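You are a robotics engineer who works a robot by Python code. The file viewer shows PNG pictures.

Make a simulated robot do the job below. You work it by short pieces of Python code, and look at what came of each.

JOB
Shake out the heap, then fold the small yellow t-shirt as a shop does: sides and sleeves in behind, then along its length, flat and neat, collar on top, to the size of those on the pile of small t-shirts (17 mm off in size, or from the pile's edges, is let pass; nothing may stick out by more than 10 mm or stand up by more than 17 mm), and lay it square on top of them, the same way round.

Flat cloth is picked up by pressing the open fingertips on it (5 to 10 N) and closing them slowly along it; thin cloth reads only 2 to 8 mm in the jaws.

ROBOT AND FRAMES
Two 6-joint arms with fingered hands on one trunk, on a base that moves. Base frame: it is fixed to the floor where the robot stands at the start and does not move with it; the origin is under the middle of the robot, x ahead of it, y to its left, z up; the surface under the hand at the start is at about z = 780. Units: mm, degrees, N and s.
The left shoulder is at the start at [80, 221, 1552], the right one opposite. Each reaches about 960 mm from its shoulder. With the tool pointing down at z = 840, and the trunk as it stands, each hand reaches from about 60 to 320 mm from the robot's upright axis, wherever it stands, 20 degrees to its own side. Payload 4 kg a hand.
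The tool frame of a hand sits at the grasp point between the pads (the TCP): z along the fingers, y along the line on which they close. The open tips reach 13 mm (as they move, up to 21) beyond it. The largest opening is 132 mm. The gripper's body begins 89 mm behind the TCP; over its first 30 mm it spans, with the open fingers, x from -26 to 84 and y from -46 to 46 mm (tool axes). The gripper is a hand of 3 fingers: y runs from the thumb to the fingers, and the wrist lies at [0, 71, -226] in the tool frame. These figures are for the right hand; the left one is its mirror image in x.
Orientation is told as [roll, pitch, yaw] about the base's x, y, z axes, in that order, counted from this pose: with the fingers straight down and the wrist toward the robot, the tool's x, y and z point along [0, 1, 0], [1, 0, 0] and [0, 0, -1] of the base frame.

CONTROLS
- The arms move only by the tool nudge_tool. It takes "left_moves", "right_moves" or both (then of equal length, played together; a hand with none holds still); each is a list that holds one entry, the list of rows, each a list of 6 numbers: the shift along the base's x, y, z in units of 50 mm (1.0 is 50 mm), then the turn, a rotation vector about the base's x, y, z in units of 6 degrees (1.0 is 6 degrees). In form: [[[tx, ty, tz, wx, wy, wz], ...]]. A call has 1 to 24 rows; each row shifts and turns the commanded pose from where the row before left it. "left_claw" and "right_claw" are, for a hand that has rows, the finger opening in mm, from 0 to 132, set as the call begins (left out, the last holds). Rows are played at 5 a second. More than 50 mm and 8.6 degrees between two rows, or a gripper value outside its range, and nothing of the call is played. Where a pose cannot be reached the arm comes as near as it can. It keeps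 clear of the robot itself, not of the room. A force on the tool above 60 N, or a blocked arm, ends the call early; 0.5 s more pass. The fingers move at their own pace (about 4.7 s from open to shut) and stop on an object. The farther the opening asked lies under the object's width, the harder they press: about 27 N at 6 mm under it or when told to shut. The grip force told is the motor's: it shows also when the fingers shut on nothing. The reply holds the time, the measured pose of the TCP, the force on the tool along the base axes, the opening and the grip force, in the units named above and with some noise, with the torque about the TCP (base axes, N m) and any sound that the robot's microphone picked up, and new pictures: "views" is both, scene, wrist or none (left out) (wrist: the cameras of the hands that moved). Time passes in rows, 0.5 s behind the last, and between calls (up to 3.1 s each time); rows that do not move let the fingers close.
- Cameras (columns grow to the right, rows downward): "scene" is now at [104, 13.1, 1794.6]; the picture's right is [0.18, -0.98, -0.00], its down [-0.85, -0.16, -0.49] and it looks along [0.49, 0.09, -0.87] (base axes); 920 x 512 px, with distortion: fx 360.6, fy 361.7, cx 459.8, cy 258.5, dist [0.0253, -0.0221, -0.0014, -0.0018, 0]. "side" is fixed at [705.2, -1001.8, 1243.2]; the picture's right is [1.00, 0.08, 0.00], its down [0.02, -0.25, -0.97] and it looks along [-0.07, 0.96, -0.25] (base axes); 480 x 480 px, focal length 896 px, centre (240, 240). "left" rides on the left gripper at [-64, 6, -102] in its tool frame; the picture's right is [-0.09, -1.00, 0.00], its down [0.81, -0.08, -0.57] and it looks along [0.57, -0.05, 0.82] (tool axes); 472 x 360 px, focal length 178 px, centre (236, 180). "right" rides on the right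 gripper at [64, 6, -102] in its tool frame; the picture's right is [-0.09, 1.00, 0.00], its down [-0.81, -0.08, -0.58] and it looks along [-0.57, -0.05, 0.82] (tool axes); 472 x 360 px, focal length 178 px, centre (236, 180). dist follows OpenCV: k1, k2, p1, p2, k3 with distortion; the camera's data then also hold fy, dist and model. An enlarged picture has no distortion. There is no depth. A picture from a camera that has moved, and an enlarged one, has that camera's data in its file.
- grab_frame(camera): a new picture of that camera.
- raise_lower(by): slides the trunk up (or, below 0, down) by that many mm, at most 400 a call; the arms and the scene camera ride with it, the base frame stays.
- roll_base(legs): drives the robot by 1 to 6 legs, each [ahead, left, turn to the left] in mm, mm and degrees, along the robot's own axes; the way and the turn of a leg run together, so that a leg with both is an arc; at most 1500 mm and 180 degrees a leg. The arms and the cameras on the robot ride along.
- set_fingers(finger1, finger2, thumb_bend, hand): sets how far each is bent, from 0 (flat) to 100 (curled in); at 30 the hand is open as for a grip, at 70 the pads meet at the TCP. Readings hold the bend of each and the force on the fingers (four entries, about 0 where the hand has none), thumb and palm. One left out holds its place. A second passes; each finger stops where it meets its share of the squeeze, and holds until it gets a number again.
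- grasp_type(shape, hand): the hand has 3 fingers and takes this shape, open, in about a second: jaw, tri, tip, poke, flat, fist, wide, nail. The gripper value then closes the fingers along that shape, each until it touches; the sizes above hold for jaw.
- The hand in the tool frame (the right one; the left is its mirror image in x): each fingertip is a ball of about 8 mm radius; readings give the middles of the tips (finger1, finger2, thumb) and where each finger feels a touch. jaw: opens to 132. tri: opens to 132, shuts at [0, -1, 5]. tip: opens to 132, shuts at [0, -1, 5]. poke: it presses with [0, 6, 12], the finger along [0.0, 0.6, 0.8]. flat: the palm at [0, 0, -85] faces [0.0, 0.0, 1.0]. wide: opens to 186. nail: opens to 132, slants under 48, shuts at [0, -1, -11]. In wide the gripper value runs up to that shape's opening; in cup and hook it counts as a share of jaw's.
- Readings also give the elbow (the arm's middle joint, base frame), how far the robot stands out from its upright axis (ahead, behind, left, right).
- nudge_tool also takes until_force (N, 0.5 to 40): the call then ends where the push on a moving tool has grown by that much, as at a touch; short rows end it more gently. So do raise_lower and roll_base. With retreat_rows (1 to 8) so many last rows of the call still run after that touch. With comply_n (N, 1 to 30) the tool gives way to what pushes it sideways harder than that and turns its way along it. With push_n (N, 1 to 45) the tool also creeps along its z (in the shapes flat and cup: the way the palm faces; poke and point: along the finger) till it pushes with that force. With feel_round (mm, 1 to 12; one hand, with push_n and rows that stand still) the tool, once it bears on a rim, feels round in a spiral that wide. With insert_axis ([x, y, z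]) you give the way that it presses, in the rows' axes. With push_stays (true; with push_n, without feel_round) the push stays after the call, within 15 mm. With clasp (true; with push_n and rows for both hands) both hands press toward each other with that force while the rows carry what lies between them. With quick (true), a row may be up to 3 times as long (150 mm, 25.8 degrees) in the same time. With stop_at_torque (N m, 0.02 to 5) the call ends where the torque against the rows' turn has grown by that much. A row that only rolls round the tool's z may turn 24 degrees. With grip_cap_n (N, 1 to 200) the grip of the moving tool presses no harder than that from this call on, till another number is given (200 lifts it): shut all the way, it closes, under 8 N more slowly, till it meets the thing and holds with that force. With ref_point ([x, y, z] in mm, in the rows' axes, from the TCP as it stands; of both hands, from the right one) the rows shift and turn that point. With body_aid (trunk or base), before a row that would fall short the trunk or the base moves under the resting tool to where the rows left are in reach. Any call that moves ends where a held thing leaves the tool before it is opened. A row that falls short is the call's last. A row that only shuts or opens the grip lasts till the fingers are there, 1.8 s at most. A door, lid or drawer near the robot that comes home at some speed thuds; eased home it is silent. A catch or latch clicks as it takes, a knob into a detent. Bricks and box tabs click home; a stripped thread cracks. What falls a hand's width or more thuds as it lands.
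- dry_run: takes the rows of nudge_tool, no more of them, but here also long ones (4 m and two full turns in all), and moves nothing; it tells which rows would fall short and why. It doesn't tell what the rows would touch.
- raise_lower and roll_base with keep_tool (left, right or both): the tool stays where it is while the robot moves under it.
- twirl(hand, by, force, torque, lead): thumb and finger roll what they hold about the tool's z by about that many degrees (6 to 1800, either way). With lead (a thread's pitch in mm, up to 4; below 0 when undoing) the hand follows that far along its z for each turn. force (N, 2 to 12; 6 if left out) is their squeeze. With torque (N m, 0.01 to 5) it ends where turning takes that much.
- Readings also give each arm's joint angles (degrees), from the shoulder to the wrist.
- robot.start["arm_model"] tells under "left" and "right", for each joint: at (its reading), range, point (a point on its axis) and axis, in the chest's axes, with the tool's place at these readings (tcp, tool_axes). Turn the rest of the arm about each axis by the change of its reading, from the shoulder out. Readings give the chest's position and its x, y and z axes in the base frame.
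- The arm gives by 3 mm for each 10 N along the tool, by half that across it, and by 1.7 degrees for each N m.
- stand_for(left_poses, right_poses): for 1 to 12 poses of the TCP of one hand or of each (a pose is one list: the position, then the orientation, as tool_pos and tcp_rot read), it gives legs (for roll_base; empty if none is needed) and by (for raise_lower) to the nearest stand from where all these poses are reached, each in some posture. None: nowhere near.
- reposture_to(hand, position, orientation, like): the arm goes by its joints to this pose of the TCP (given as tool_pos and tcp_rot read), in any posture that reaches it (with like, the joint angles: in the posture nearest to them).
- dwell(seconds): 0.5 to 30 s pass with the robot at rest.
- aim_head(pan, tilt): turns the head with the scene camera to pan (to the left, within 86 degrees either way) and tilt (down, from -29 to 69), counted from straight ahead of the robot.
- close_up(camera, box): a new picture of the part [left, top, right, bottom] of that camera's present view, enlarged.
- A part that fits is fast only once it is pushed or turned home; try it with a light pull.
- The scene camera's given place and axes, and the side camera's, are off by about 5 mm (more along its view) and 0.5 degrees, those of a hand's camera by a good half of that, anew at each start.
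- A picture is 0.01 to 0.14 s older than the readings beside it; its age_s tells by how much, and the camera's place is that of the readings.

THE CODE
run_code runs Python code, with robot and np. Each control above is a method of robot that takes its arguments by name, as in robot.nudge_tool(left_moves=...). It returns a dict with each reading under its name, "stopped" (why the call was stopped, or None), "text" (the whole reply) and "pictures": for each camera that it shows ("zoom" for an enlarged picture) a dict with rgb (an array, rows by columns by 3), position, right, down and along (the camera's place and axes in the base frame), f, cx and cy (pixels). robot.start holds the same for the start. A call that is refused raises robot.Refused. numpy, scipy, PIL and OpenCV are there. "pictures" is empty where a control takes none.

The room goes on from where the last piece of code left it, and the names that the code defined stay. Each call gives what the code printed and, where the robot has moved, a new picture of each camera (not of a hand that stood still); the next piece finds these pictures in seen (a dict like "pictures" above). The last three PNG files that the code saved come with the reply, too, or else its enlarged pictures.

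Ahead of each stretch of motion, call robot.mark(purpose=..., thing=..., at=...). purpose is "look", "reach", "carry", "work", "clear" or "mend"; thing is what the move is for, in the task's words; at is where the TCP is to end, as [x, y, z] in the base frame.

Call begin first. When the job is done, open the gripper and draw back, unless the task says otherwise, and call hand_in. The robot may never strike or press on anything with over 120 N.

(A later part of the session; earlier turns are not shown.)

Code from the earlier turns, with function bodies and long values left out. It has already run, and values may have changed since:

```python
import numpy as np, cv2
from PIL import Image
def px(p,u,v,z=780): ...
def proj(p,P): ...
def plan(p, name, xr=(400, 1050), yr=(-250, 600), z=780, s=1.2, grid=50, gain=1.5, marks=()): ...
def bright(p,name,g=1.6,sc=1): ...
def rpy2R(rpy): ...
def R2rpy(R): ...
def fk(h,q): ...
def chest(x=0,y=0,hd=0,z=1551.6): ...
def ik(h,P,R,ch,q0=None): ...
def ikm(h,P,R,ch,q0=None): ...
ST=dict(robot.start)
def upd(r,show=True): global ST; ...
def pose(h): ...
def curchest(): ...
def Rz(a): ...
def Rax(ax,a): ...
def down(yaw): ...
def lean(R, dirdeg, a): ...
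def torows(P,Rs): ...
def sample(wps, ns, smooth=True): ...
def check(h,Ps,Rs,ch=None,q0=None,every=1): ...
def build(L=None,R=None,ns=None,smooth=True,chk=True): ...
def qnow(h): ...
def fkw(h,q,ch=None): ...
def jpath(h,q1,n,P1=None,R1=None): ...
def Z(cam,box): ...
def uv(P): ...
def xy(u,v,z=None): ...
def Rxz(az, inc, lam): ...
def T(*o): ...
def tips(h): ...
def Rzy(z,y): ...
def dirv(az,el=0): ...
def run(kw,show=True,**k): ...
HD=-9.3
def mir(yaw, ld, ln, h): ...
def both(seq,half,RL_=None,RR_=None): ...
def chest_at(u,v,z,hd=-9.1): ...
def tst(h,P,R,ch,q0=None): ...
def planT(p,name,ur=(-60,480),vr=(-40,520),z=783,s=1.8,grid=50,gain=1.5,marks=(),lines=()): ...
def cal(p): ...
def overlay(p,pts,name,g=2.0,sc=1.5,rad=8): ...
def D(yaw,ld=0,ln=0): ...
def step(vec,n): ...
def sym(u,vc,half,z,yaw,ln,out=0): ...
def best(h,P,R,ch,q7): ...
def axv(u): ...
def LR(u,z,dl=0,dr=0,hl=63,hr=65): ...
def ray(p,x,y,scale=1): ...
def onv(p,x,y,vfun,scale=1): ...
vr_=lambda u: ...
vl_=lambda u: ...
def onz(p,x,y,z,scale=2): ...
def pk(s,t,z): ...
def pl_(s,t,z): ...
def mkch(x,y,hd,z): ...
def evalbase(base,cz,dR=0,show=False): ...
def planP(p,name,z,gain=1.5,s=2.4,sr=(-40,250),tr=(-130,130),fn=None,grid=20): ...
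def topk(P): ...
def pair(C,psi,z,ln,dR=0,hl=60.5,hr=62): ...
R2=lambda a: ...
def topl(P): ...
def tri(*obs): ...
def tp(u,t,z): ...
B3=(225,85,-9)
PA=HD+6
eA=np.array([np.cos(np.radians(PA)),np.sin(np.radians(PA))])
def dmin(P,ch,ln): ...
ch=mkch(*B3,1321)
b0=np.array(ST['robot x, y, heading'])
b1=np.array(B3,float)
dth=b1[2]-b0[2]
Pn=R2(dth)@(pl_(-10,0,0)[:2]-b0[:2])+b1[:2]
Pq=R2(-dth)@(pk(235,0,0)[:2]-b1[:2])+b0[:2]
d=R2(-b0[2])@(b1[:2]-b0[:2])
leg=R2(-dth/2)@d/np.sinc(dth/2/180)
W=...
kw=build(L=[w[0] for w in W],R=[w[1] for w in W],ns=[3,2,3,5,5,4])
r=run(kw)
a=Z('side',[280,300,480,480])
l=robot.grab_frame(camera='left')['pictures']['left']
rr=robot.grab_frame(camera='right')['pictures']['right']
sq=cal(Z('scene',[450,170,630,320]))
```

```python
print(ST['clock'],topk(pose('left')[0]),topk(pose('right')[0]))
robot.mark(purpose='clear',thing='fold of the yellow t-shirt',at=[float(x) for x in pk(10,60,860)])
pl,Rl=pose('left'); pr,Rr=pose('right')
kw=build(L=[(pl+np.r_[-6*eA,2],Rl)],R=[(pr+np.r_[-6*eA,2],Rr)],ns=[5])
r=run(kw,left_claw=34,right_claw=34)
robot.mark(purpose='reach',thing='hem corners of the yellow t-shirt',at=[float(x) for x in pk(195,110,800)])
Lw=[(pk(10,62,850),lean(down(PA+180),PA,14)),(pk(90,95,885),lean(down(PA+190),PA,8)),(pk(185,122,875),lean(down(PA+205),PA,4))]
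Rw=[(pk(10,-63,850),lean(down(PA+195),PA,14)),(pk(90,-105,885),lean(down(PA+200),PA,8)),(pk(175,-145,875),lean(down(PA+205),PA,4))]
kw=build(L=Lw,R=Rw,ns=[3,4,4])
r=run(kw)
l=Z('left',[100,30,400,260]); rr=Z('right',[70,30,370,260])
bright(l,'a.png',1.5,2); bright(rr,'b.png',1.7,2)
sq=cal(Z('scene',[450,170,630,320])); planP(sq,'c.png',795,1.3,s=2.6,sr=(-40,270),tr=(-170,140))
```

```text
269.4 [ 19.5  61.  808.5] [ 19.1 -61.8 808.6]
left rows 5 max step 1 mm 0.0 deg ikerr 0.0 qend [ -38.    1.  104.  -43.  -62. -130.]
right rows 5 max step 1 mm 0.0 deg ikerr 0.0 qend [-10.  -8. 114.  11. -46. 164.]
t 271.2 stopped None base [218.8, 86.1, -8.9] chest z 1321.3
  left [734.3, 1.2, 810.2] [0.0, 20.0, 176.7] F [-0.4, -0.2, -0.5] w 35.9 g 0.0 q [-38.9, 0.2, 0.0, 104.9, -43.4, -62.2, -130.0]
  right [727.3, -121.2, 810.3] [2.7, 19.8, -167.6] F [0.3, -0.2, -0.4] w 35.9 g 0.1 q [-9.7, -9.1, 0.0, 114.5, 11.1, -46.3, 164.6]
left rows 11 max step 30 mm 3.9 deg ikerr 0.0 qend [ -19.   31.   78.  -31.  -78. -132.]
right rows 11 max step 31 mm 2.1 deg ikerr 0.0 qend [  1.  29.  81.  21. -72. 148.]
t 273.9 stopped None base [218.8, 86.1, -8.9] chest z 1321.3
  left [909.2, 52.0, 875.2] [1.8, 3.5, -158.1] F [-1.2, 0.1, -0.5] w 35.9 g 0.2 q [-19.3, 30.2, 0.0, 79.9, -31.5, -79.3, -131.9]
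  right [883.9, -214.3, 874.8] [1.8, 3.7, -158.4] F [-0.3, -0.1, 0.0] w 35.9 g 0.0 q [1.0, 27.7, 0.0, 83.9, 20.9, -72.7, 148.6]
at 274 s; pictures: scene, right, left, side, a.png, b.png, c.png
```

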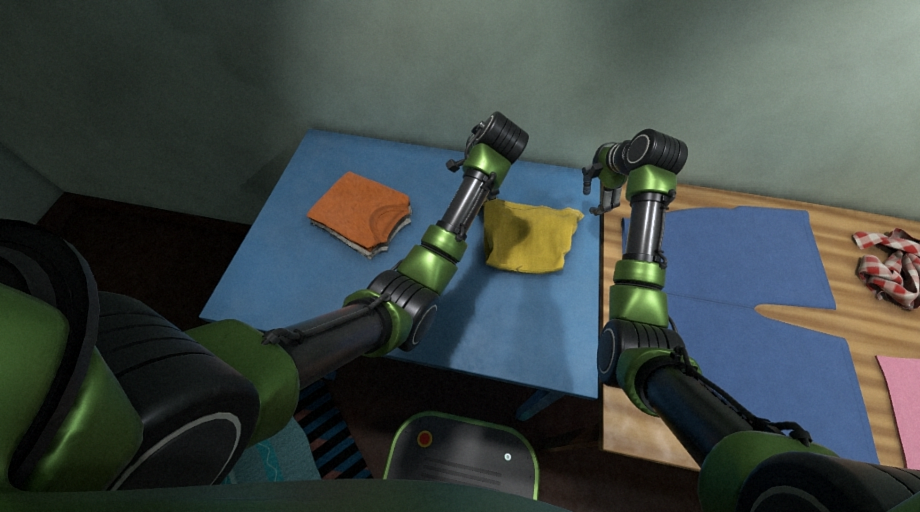

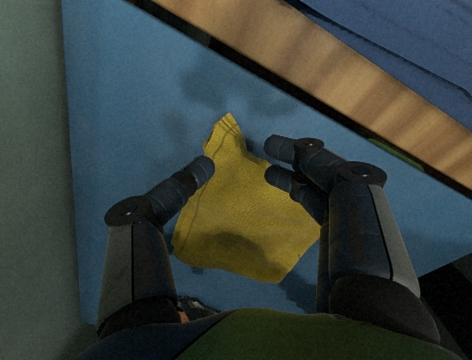

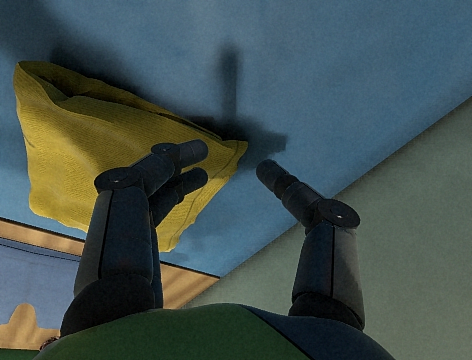

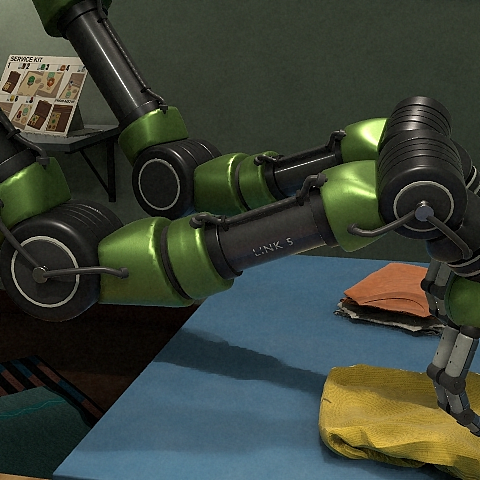

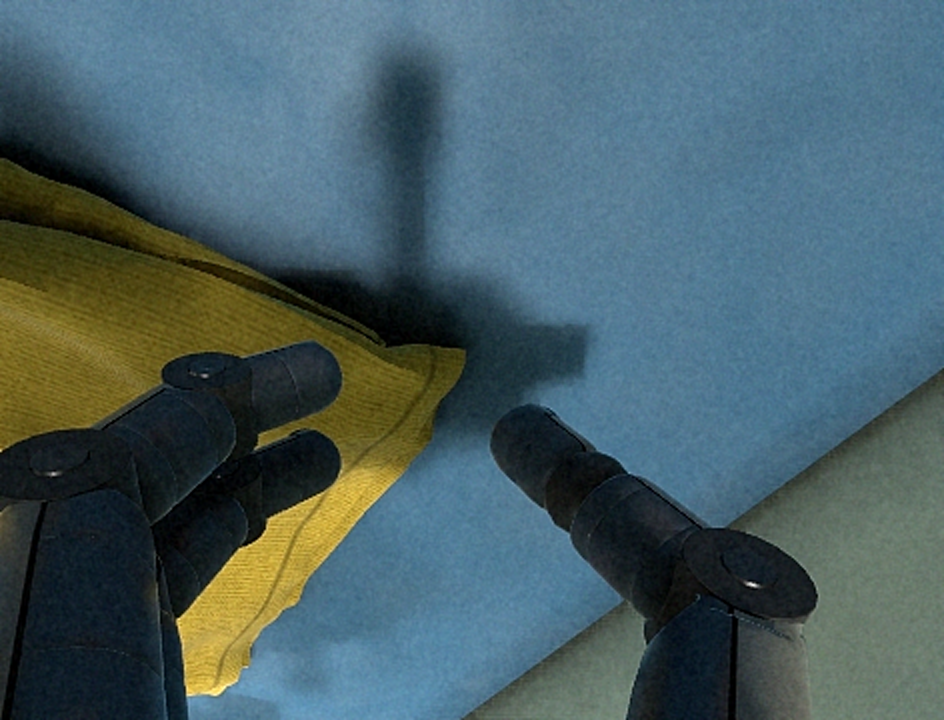

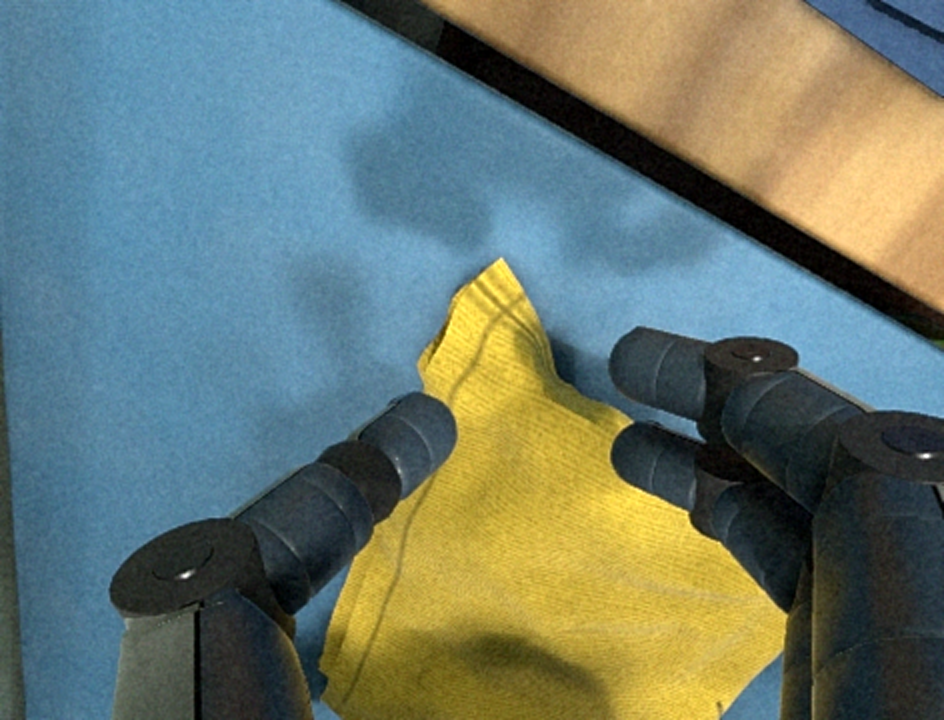

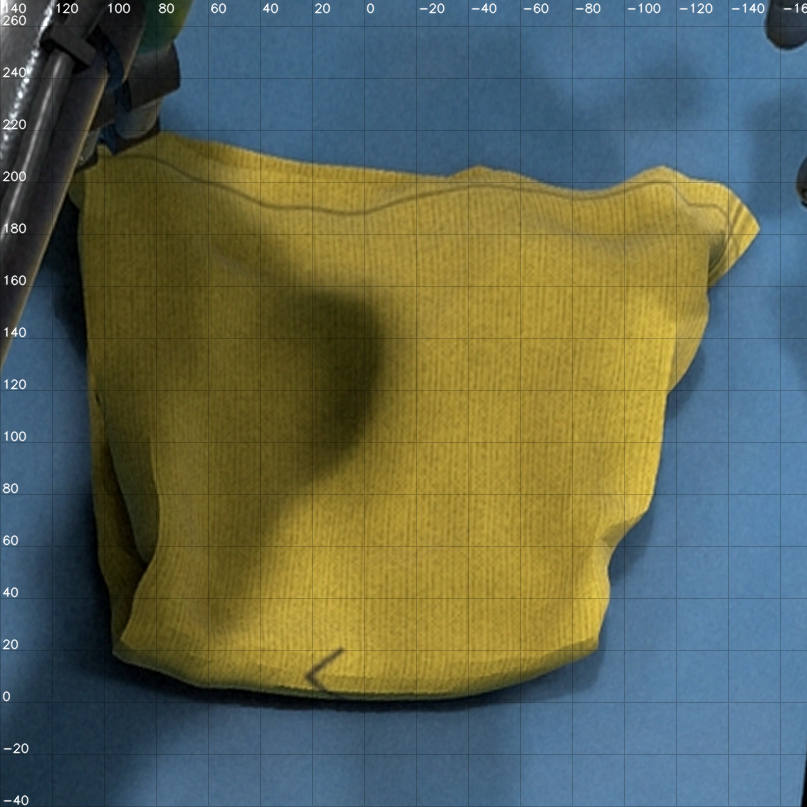

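```python
def trik(*obs):
    A=np.zeros((3,3));b=np.zeros(3);rs=[]
    for p,x,y,sc in obs:
        o,d=ray(p,x,y,sc); M=np.eye(3)-np.outer(d,d); A+=M;b+=M@o; rs.append((o,M))
    P=np.linalg.solve(A,b); return topk(P),[round(float(np.linalg.norm(M@(P-o))),1) for o,M in rs]
def onk(p,x,y,z,sc=2):
    o,d=ray(p,x,y,sc); return topk(o+d*(z-o[2])/d[2])
l2=Z('left',[190,115,270,176]); bright(l2,'a.png',2.6,2)
r2=Z('right',[150,190,260,290]); bright(r2,'b.png',2.6,2)
print('Lcorner',[onk(l,465,350,z) for z in (782,790,800,810)])
print('Lshoulder',[onk(l,385,343,z) for z in (782,790,800,810)])
print('Rcorner',[onk(rr,500,258,z) for z in (782,790,800)], [onk(rr,420,360,z) for z in (782,790,800)],[onk(rr,553,368,z) for z in (782,790,800)])
Image.fromarray(np.hstack([planP(l,None,792,2.0,s=4,sr=(120,250),tr=(20,150),grid=10),planP(rr,None,787,1.7,s=4,sr=(120,250),tr=(-180,-50),grid=10)])).save('c.png')
```

```text
Lcorner [array([213.1, 111.9, 782. ]), array([210.2, 114.6, 790. ]), array([206.7, 118. , 800. ]), array([203.2, 121.4, 810. ])]
Lshoulder [array([185.5,  99.8, 782. ]), array([183.8, 103.1, 790. ]), array([181.7, 107.1, 800. ]), array([179.6, 111.1, 810. ])]
Rcorner [array([ 193.2, -156.4,  782. ]), array([ 193. , -158.4,  790. ]), array([ 192.7, -160.9,  800. ])] [array([ 210.1, -110.3,  782. ]), array([ 209.2, -114.2,  790. ]), array([ 208.1, -119. ,  800. ])] [array([ 161.8, -125.6,  782. ]), array([ 162.9, -128.9,  790. ]), array([ 164.2, -133. ,  800. ])]
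at 274 s; pictures: a.png, b.png, c.png
```

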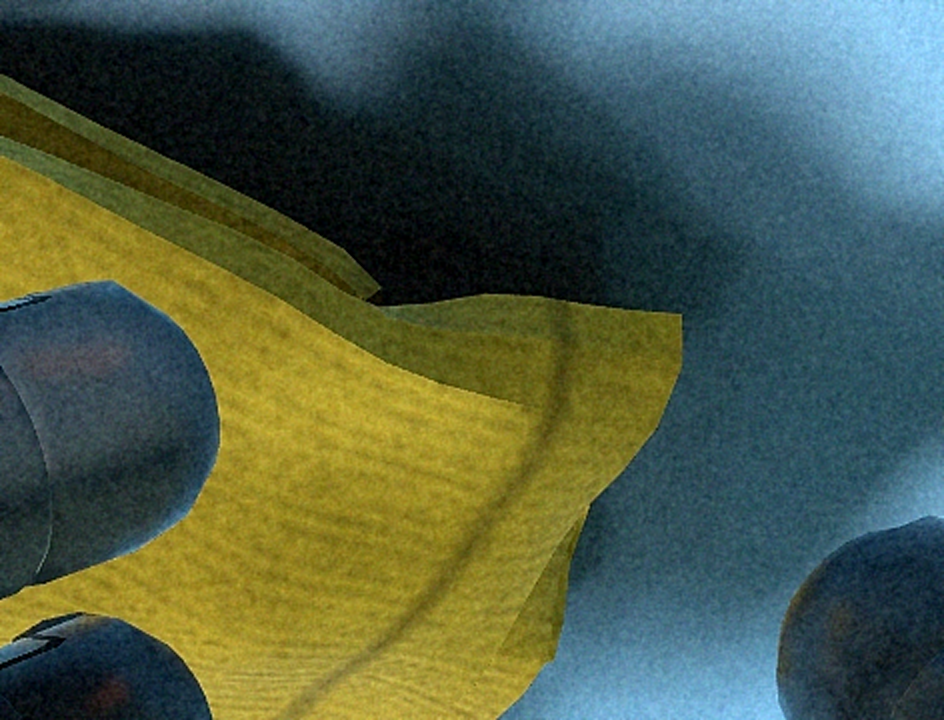

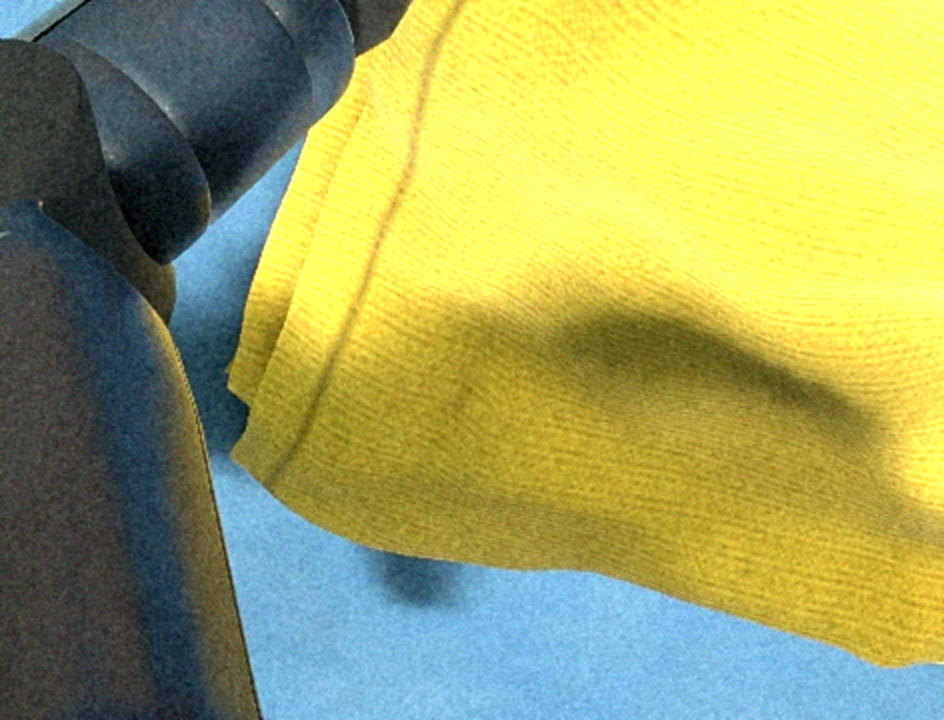

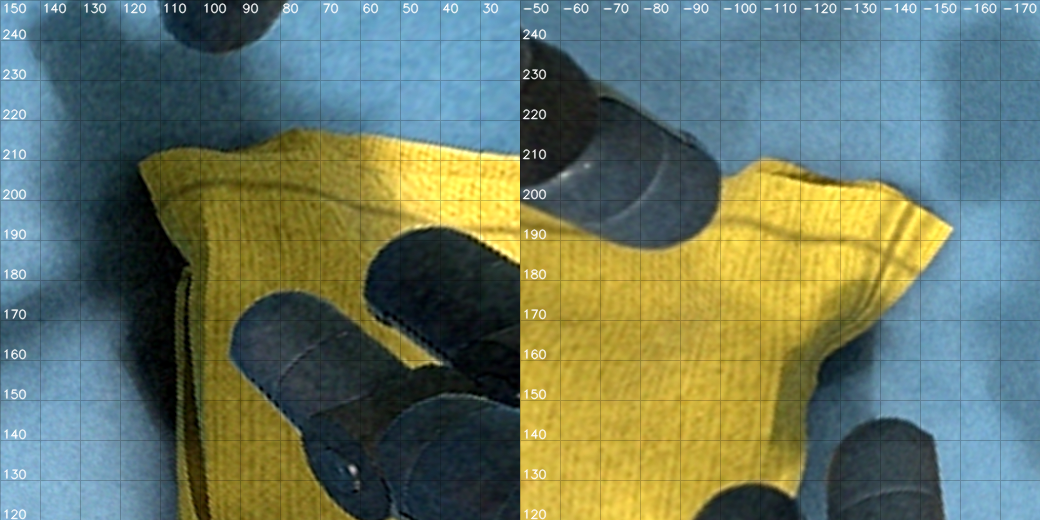

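```python
RLh=lean(down(PA+186),PA+6,-16); RRh=lean(down(PA+186),PA+6,-8)
robot.mark(purpose='mend',thing='hem corners of the yellow t-shirt',at=[float(x) for x in pk(205,91,808)])
Lw=[(pk(203,97,845),lean(down(PA+190),PA+6,-11)),(pk(206,92,808),RLh)]
Rw=[(pk(196,-126,840),lean(down(PA+190),PA+6,-5)),(pk(199,-121,798.5),RRh)]
kw=build(L=Lw,R=Rw,ns=[4,4])
r=run(kw)
print([topk(t) for t in tips('left')],[topk(t) for t in tips('right')])
l=Z('left',[130,70,350,250]); rr=Z('right',[130,70,350,250])
bright(l,'a.png',2.0,2); bright(rr,'b.png',2.0,2)
```

```text
left rows 8 max step 13 mm 5.3 deg ikerr 0.0 qend [ -16.   50.   36.  -12.  -65. -150.]
right rows 8 max step 13 mm 4.3 deg ikerr 0.0 qend [ -4.  39.  54.   4. -61. 172.]
t 276.8 stopped None base [218.8, 86.1, -8.9] chest z 1321.3
  left [929.1, 21.2, 807.8] [-0.4, -15.9, -177.4] F [-1.3, -0.3, -0.4] w 35.9 g 0.1 q [-16.0, 47.9, 0.0, 40.0, -12.2, -66.5, -149.9]
  right [909.7, -190.8, 798.5] [0.3, -8.1, -177.5] F [-0.4, -0.1, 0.3] w 35.9 g 0.0 q [-4.6, 37.6, 0.0, 56.6, 3.8, -62.2, 172.3]
[array([179.5, 101.3, 810.2]), array([182.6,  78.1, 809.8]), array([231.3,  94.6, 796.6])] [array([ 175.4, -135.1,  797.4]), array([ 172.5, -111.2,  796.5]), array([ 224.1, -118.2,  791.2])]
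at 277 s; pictures: scene, right, left, side, a.png, b.png
```

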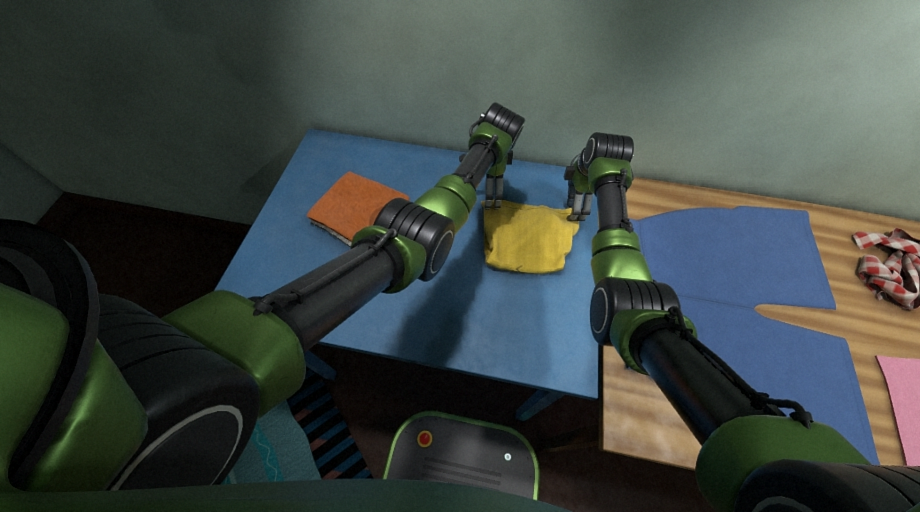

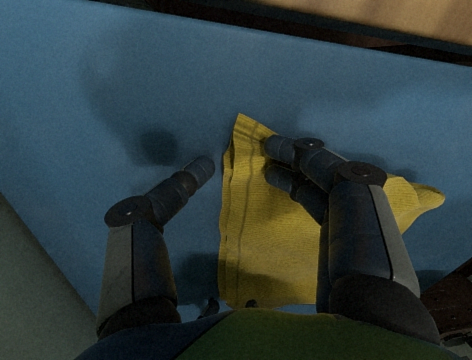

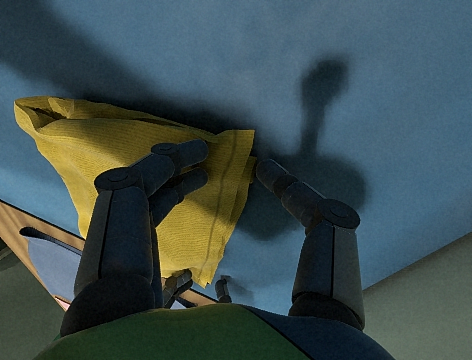

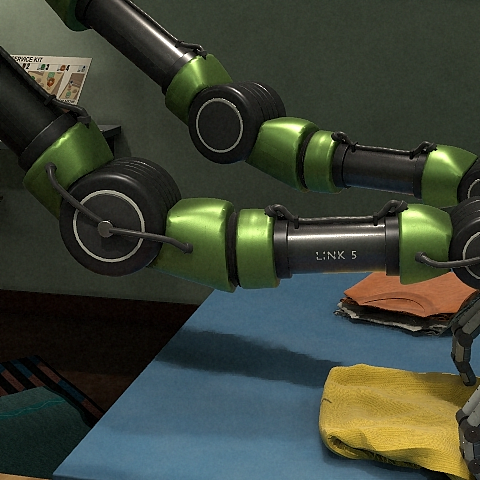

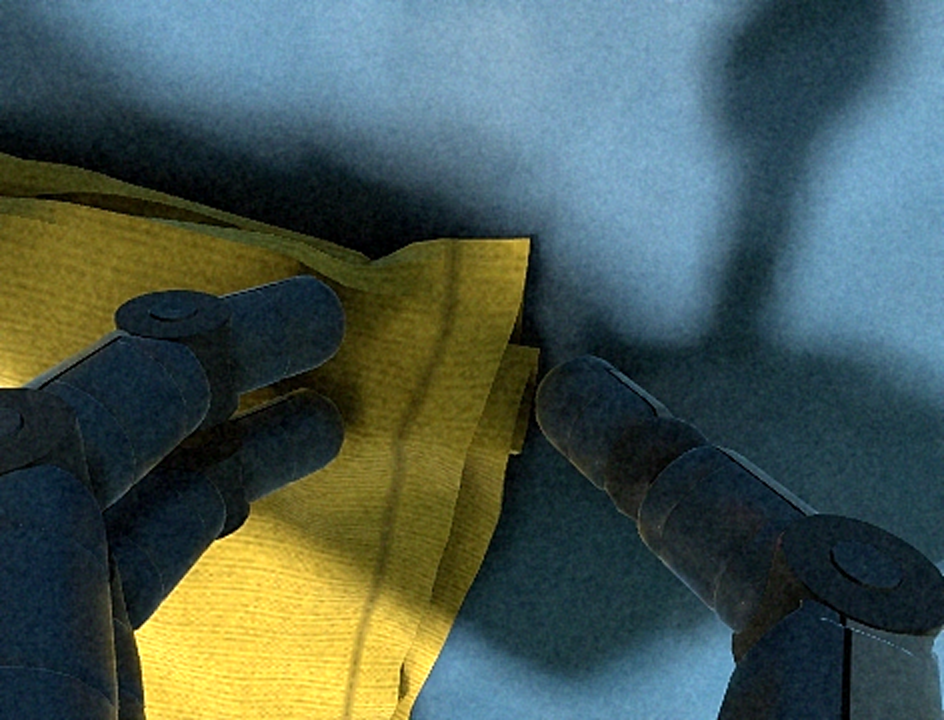

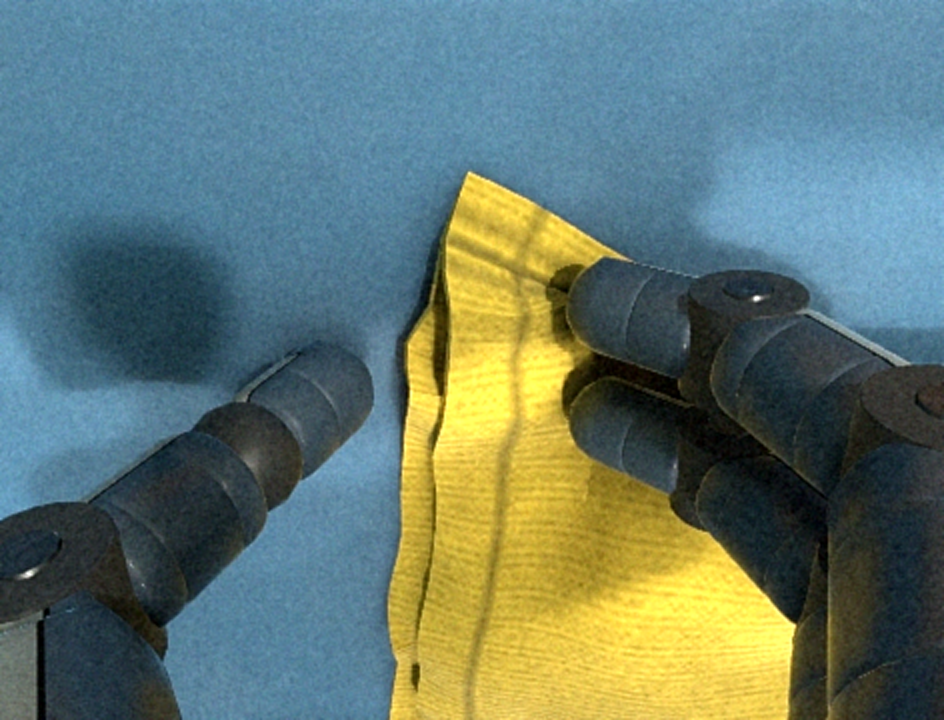

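```python
e6=np.r_[np.cos(np.radians(PA+6)),np.sin(np.radians(PA+6)),0]
Z0=[[0,0,0,0,0,0]]
r=upd(robot.nudge_tool(left_moves=[step(-7*e6+[0,0,-3],6)+Z0*3],right_moves=[step([0,0,-3],1)+step(-12*e6+[0,0,-1],5)+Z0*3],left_claw=0,right_claw=0))
print(ST['left_fingertips'],ST['right_fingertips'])
pl,Rl=pose('left'); pr,Rr=pose('right')
robot.mark(purpose='mend',thing='open the lengthwise fold of the yellow t-shirt',at=[float(x) for x in pk(-170,90,815)])
kw=build(L=[(pk(186,92,852),lean(down(PA+184),PA,-12))],R=[(pk(176,-118,848),lean(down(PA+188),PA,-8))],ns=[5])
r=run(kw)
print(ST['left_fingertips'],ST['right_fingertips'])
l=Z('left',[60,50,360,280]); rr=Z('right',[110,50,410,280])
bright(l,'a.png',2.0,2); bright(rr,'b.png',2.0,2)
```

```text
t 279.1 stopped None base [218.8, 86.1, -8.9] chest z 1321.3
  left [921.4, 20.4, 805.5] [-0.4, -15.8, -177.4] F [-0.9, -0.6, -0.3] w 0.0 g 26.7 q [-16.3, 46.0, 0.0, 42.9, -12.3, -67.7, -149.8]
  right [898.1, -191.6, 796.8] [0.2, -8.1, -177.5] F [-0.3, 0.0, 4.0] w 0.0 g 27.2 q [-4.4, 35.4, 0.0, 60.1, 3.9, -63.6, 172.1]
[[-12.5, 3.4, 5.3], [12.0, 4.8, 7.0], [0.4, -6.4, 4.1]] [[12.4, 5.1, 5.1], [-12.0, 5.2, 4.5], [-0.1, -5.1, 4.3]]
left rows 5 max step 10 mm 0.9 deg ikerr 0.0 qend [ -17.   41.   60.  -13.  -76. -153.]
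right rows 5 max step 11 mm 0.5 deg ikerr 0.1 qend [ -4.  35.  69.   6. -73. 171.]
t 281.5 stopped None base [218.8, 86.1, -8.9] chest z 1321.3
  left [908.4, 22.5, 851.9] [-0.4, -12.1, -179.2] F [-1.1, -0.4, -1.1] w 0.0 g 27.5 q [-17.3, 39.6, 0.0, 62.3, -13.0, -76.9, -153.0]
  right [886.0, -186.5, 845.8] [-1.2, -8.0, -175.3] F [-0.5, -0.2, -0.3] w 0.0 g 27.3 q [-4.1, 33.7, 0.0, 71.2, 6.2, -73.3, 170.9]
[[-12.5, 2.2, 5.1], [12.6, 3.6, 6.5], [0.0, -4.7, 3.6]] [[12.7, 3.1, 4.6], [-11.4, 4.2, 5.5], [-0.1, -5.1, 3.1]]
at 282 s; pictures: scene, right, left, side, a.png, b.png
```

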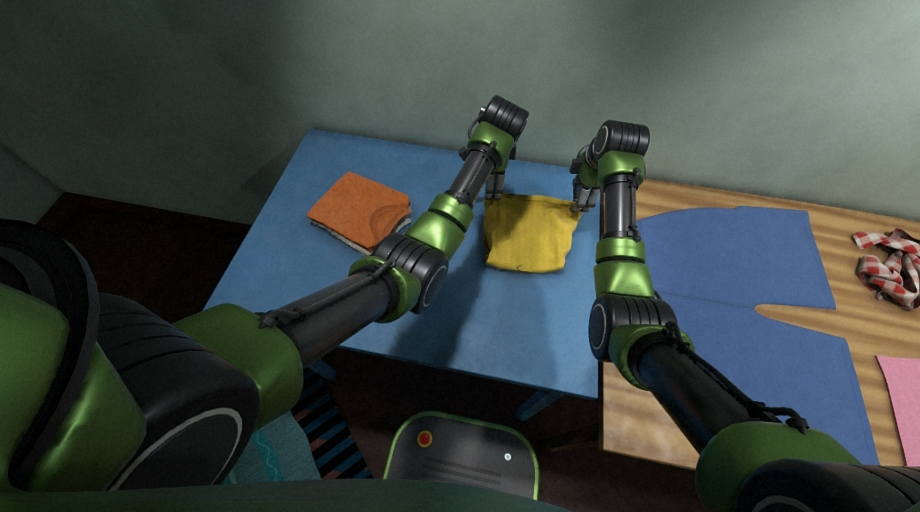

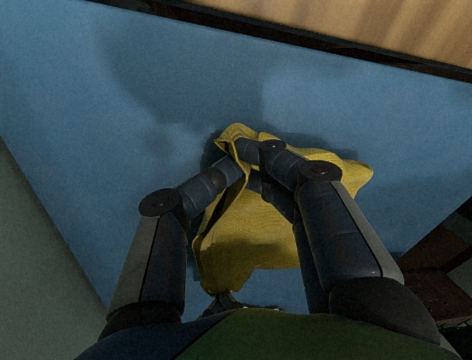

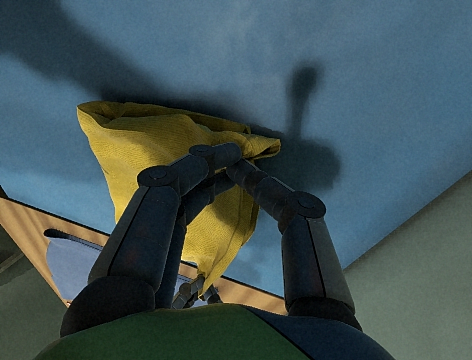

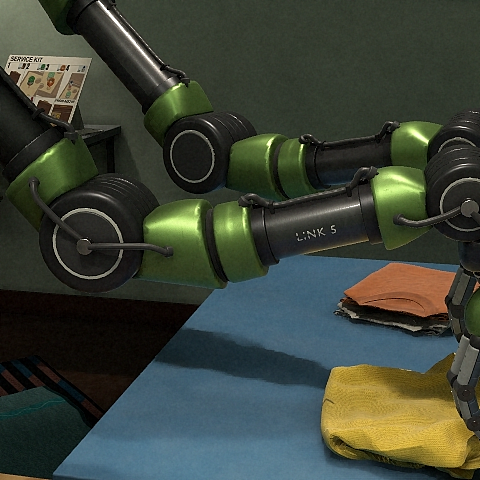

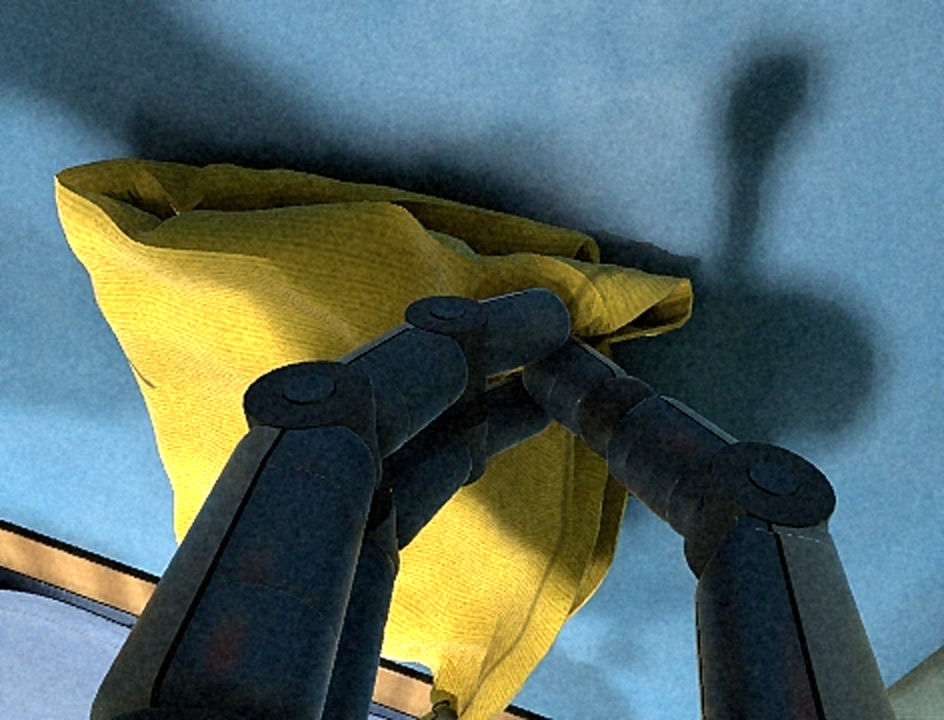

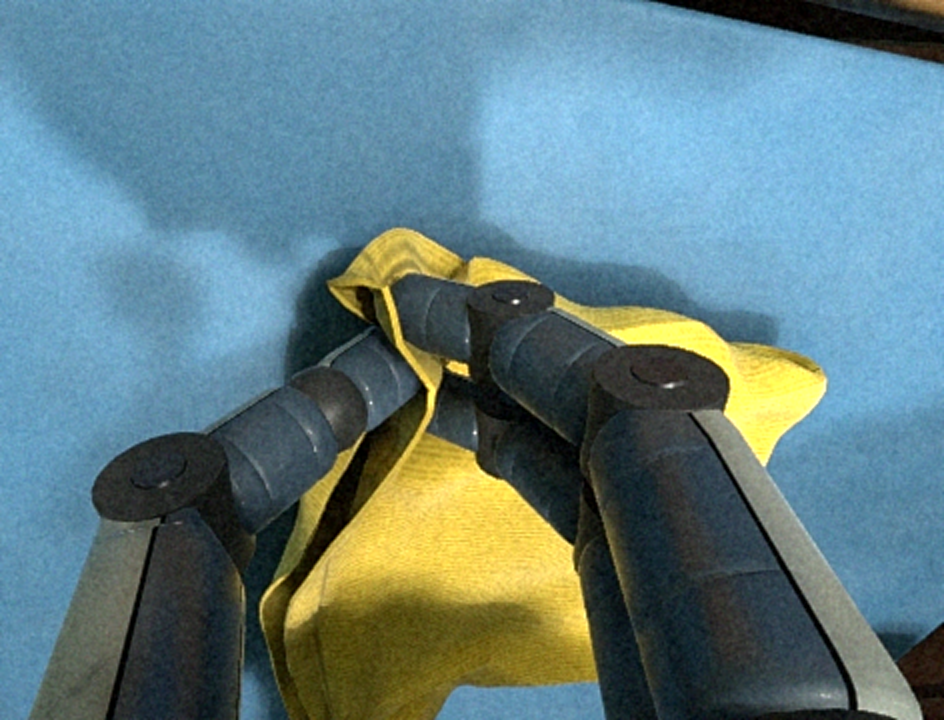

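```python
print('corner',[onk(l,692,280,z) for z in (785,795,805)],[onk(l,688,322,z) for z in (785,795,805)])
print('shoulder',[onk(l,597,243,z) for z in (785,795,805)])
print('hem edge',[onk(l,625,500,z) for z in (785,795,805)])
sq=cal(Z('scene',[460,175,560,250]))
l=Z('left',[150,80,350,240])
Image.fromarray(np.hstack([planP(l,None,795,2.0,s=4,sr=(120,250),tr=(20,150),grid=10),planP(sq,None,795,1.7,s=4,sr=(120,250),tr=(20,150),grid=10)])).save('c.png')
print(ST['left_grasp_force'])
```

```text
corner [array([214.3,  96.9, 785. ]), array([213.3, 100.5, 795. ]), array([212.2, 104. , 805. ])] [array([217.3,  83.3, 785. ]), array([216. ,  87.6, 795. ]), array([214.8,  92. , 805. ])]
shoulder [array([183.5, 101.3, 785. ]), array([184.3, 104.6, 795. ]), array([185. , 107.9, 805. ])]
hem edge [array([216.2,   2.5, 785. ]), array([215.1,  11.6, 795. ]), array([213.9,  20.8, 805. ])]
27.5
at 282 s; pictures: c.png
```

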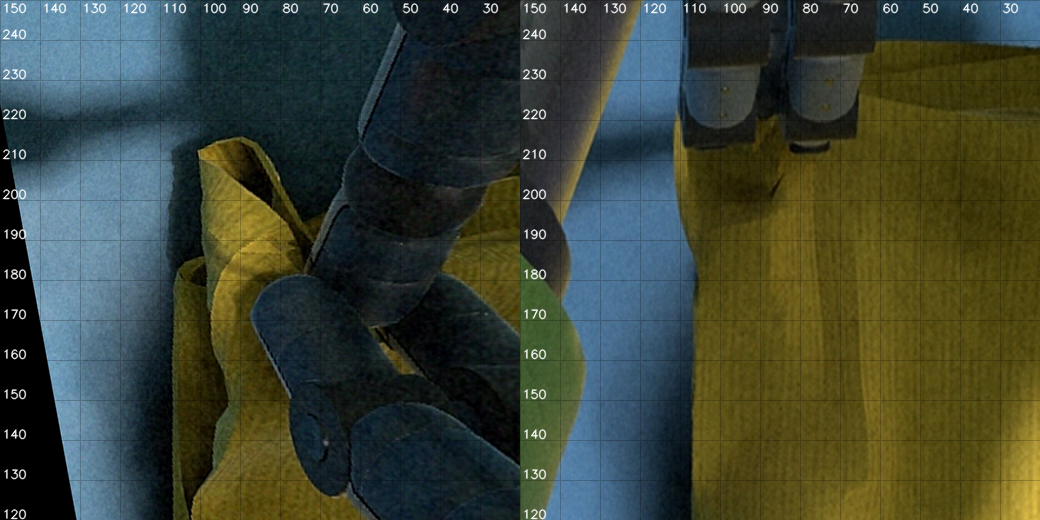

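```python
a=Z('side',[400,310,480,400]); bright(a,'a.png',2.2,2)
l=Z('left',[195,125,275,190]); bright(l,'b.png',3.0,2)
r2=Z('right',[170,240,280,330]); bright(r2,'c.png',2.2,2)
```

```text
at 282 s; pictures: a.png, b.png, c.png
```

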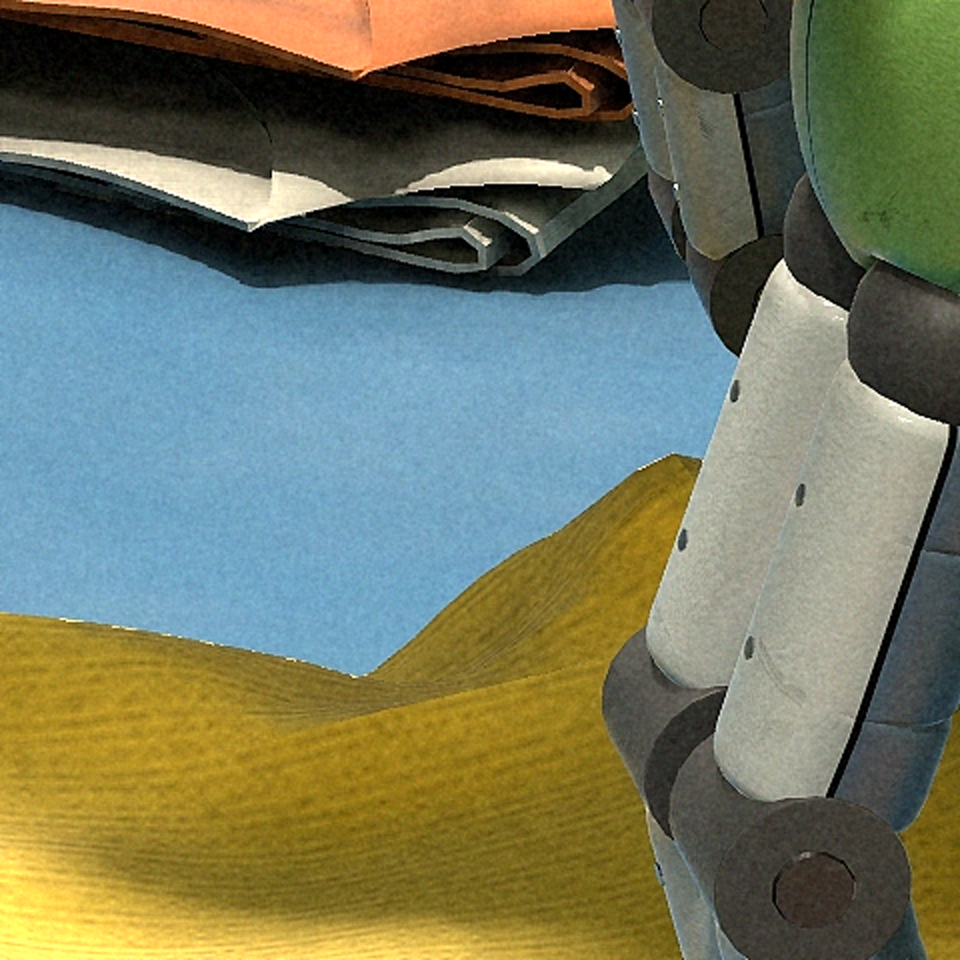

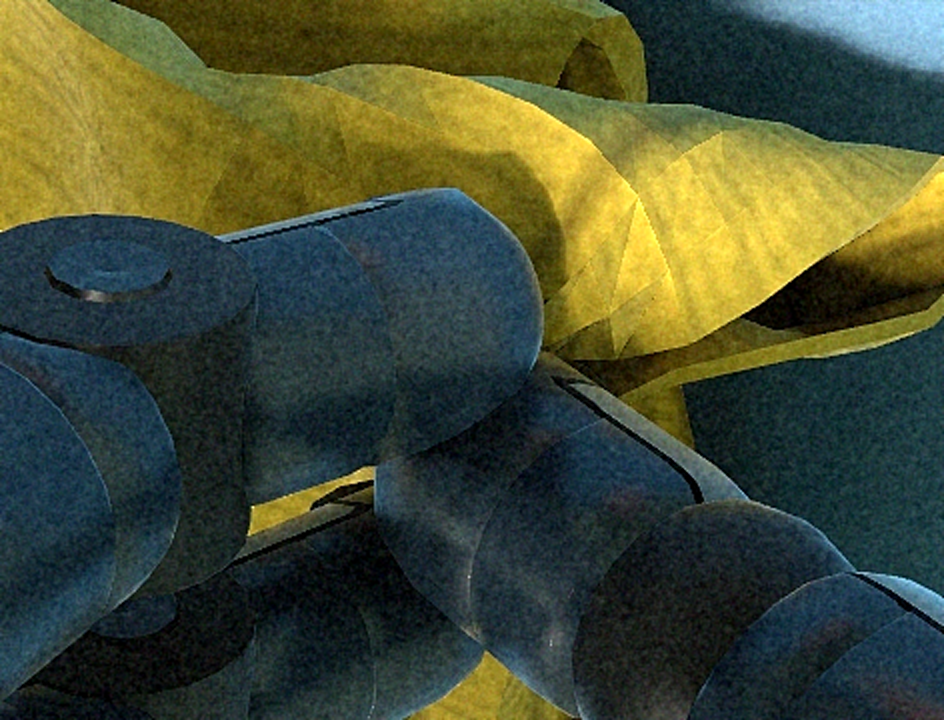

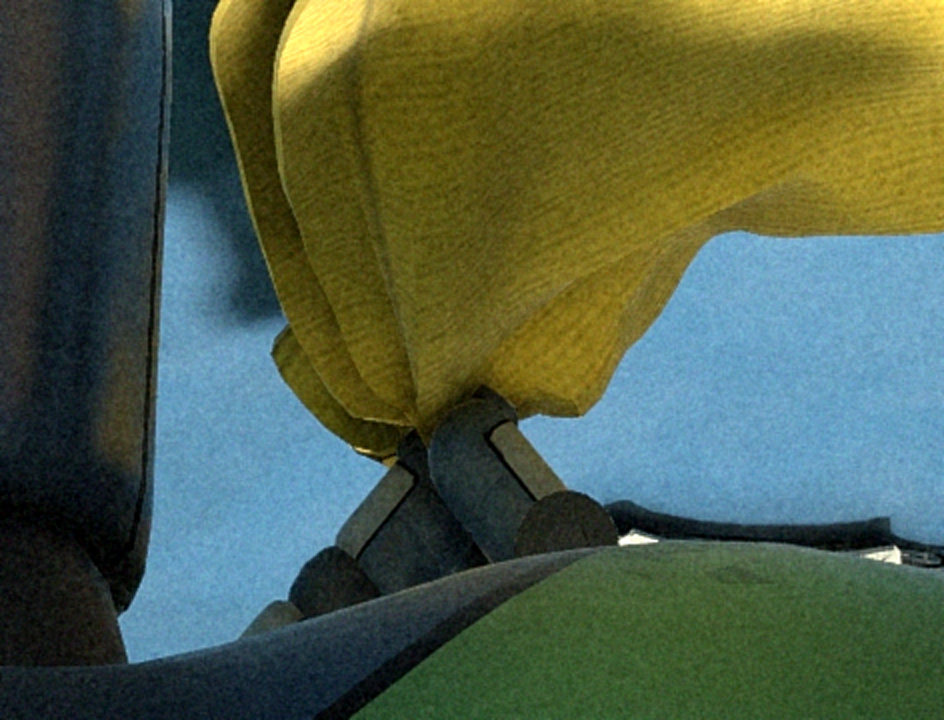

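```python
pp=[(135,915,-7,10),(30,955,0,17),(-75,930,6,23),(-145,870,12,27),(-182,818,16,28)]
Lw=[(pk(s_,97,z_),lean(down(PA+182),PA,ln_)) for s_,z_,ln_,d_ in pp]
Rw=[(pk(s_+4,-112,z_),lean(down(PA+180+d_),PA+5,ln_)) for s_,z_,ln_,d_ in pp]
kw=build(L=Lw,R=Rw,ns=[4,4,4,4,4])
r=run(kw)
print(ST['left_fingertips'],ST['right_fingertips'])
sq=cal(Z('scene',[440,165,640,400])); planP(sq,'a.png',790,1.3,s=2.0,sr=(-240,260),tr=(-190,190))
a=Z('side',[120,280,480,480]); bright(a,'b.png',1.5,2)
```

```text
left rows 20 max step 31 mm 1.8 deg ikerr 0.0 qend [ -63.  -19.  126.  -52.  -84. -114.]
right rows 20 max step 32 mm 2.5 deg ikerr 0.0 qend [  9. -36. 136.  36. -57. 127.]
t 286.7 stopped None base [218.8, 86.1, -8.9] chest z 1321.3
  left [543.3, 48.6, 818.1] [0.4, 16.2, 178.9] F [0.2, 0.1, -0.7] w 0.0 g 26.8 q [-63.2, -19.2, 0.0, 125.7, -52.1, -83.9, -114.0]
  right [533.9, -160.7, 818.0] [6.3, 15.1, -154.3] F [0.1, -0.2, -0.5] w 0.0 g 27.5 q [9.8, -36.6, 0.0, 136.1, 37.6, -57.2, 125.5]
[[-12.5, 2.2, 5.1], [11.3, 2.2, 5.7], [-0.2, -3.2, 4.3]] [[12.7, 3.1, 4.6], [-11.8, 4.9, 4.8], [0.2, -2.9, 2.8]]
at 287 s; pictures: scene, right, left, side, a.png, b.png
```

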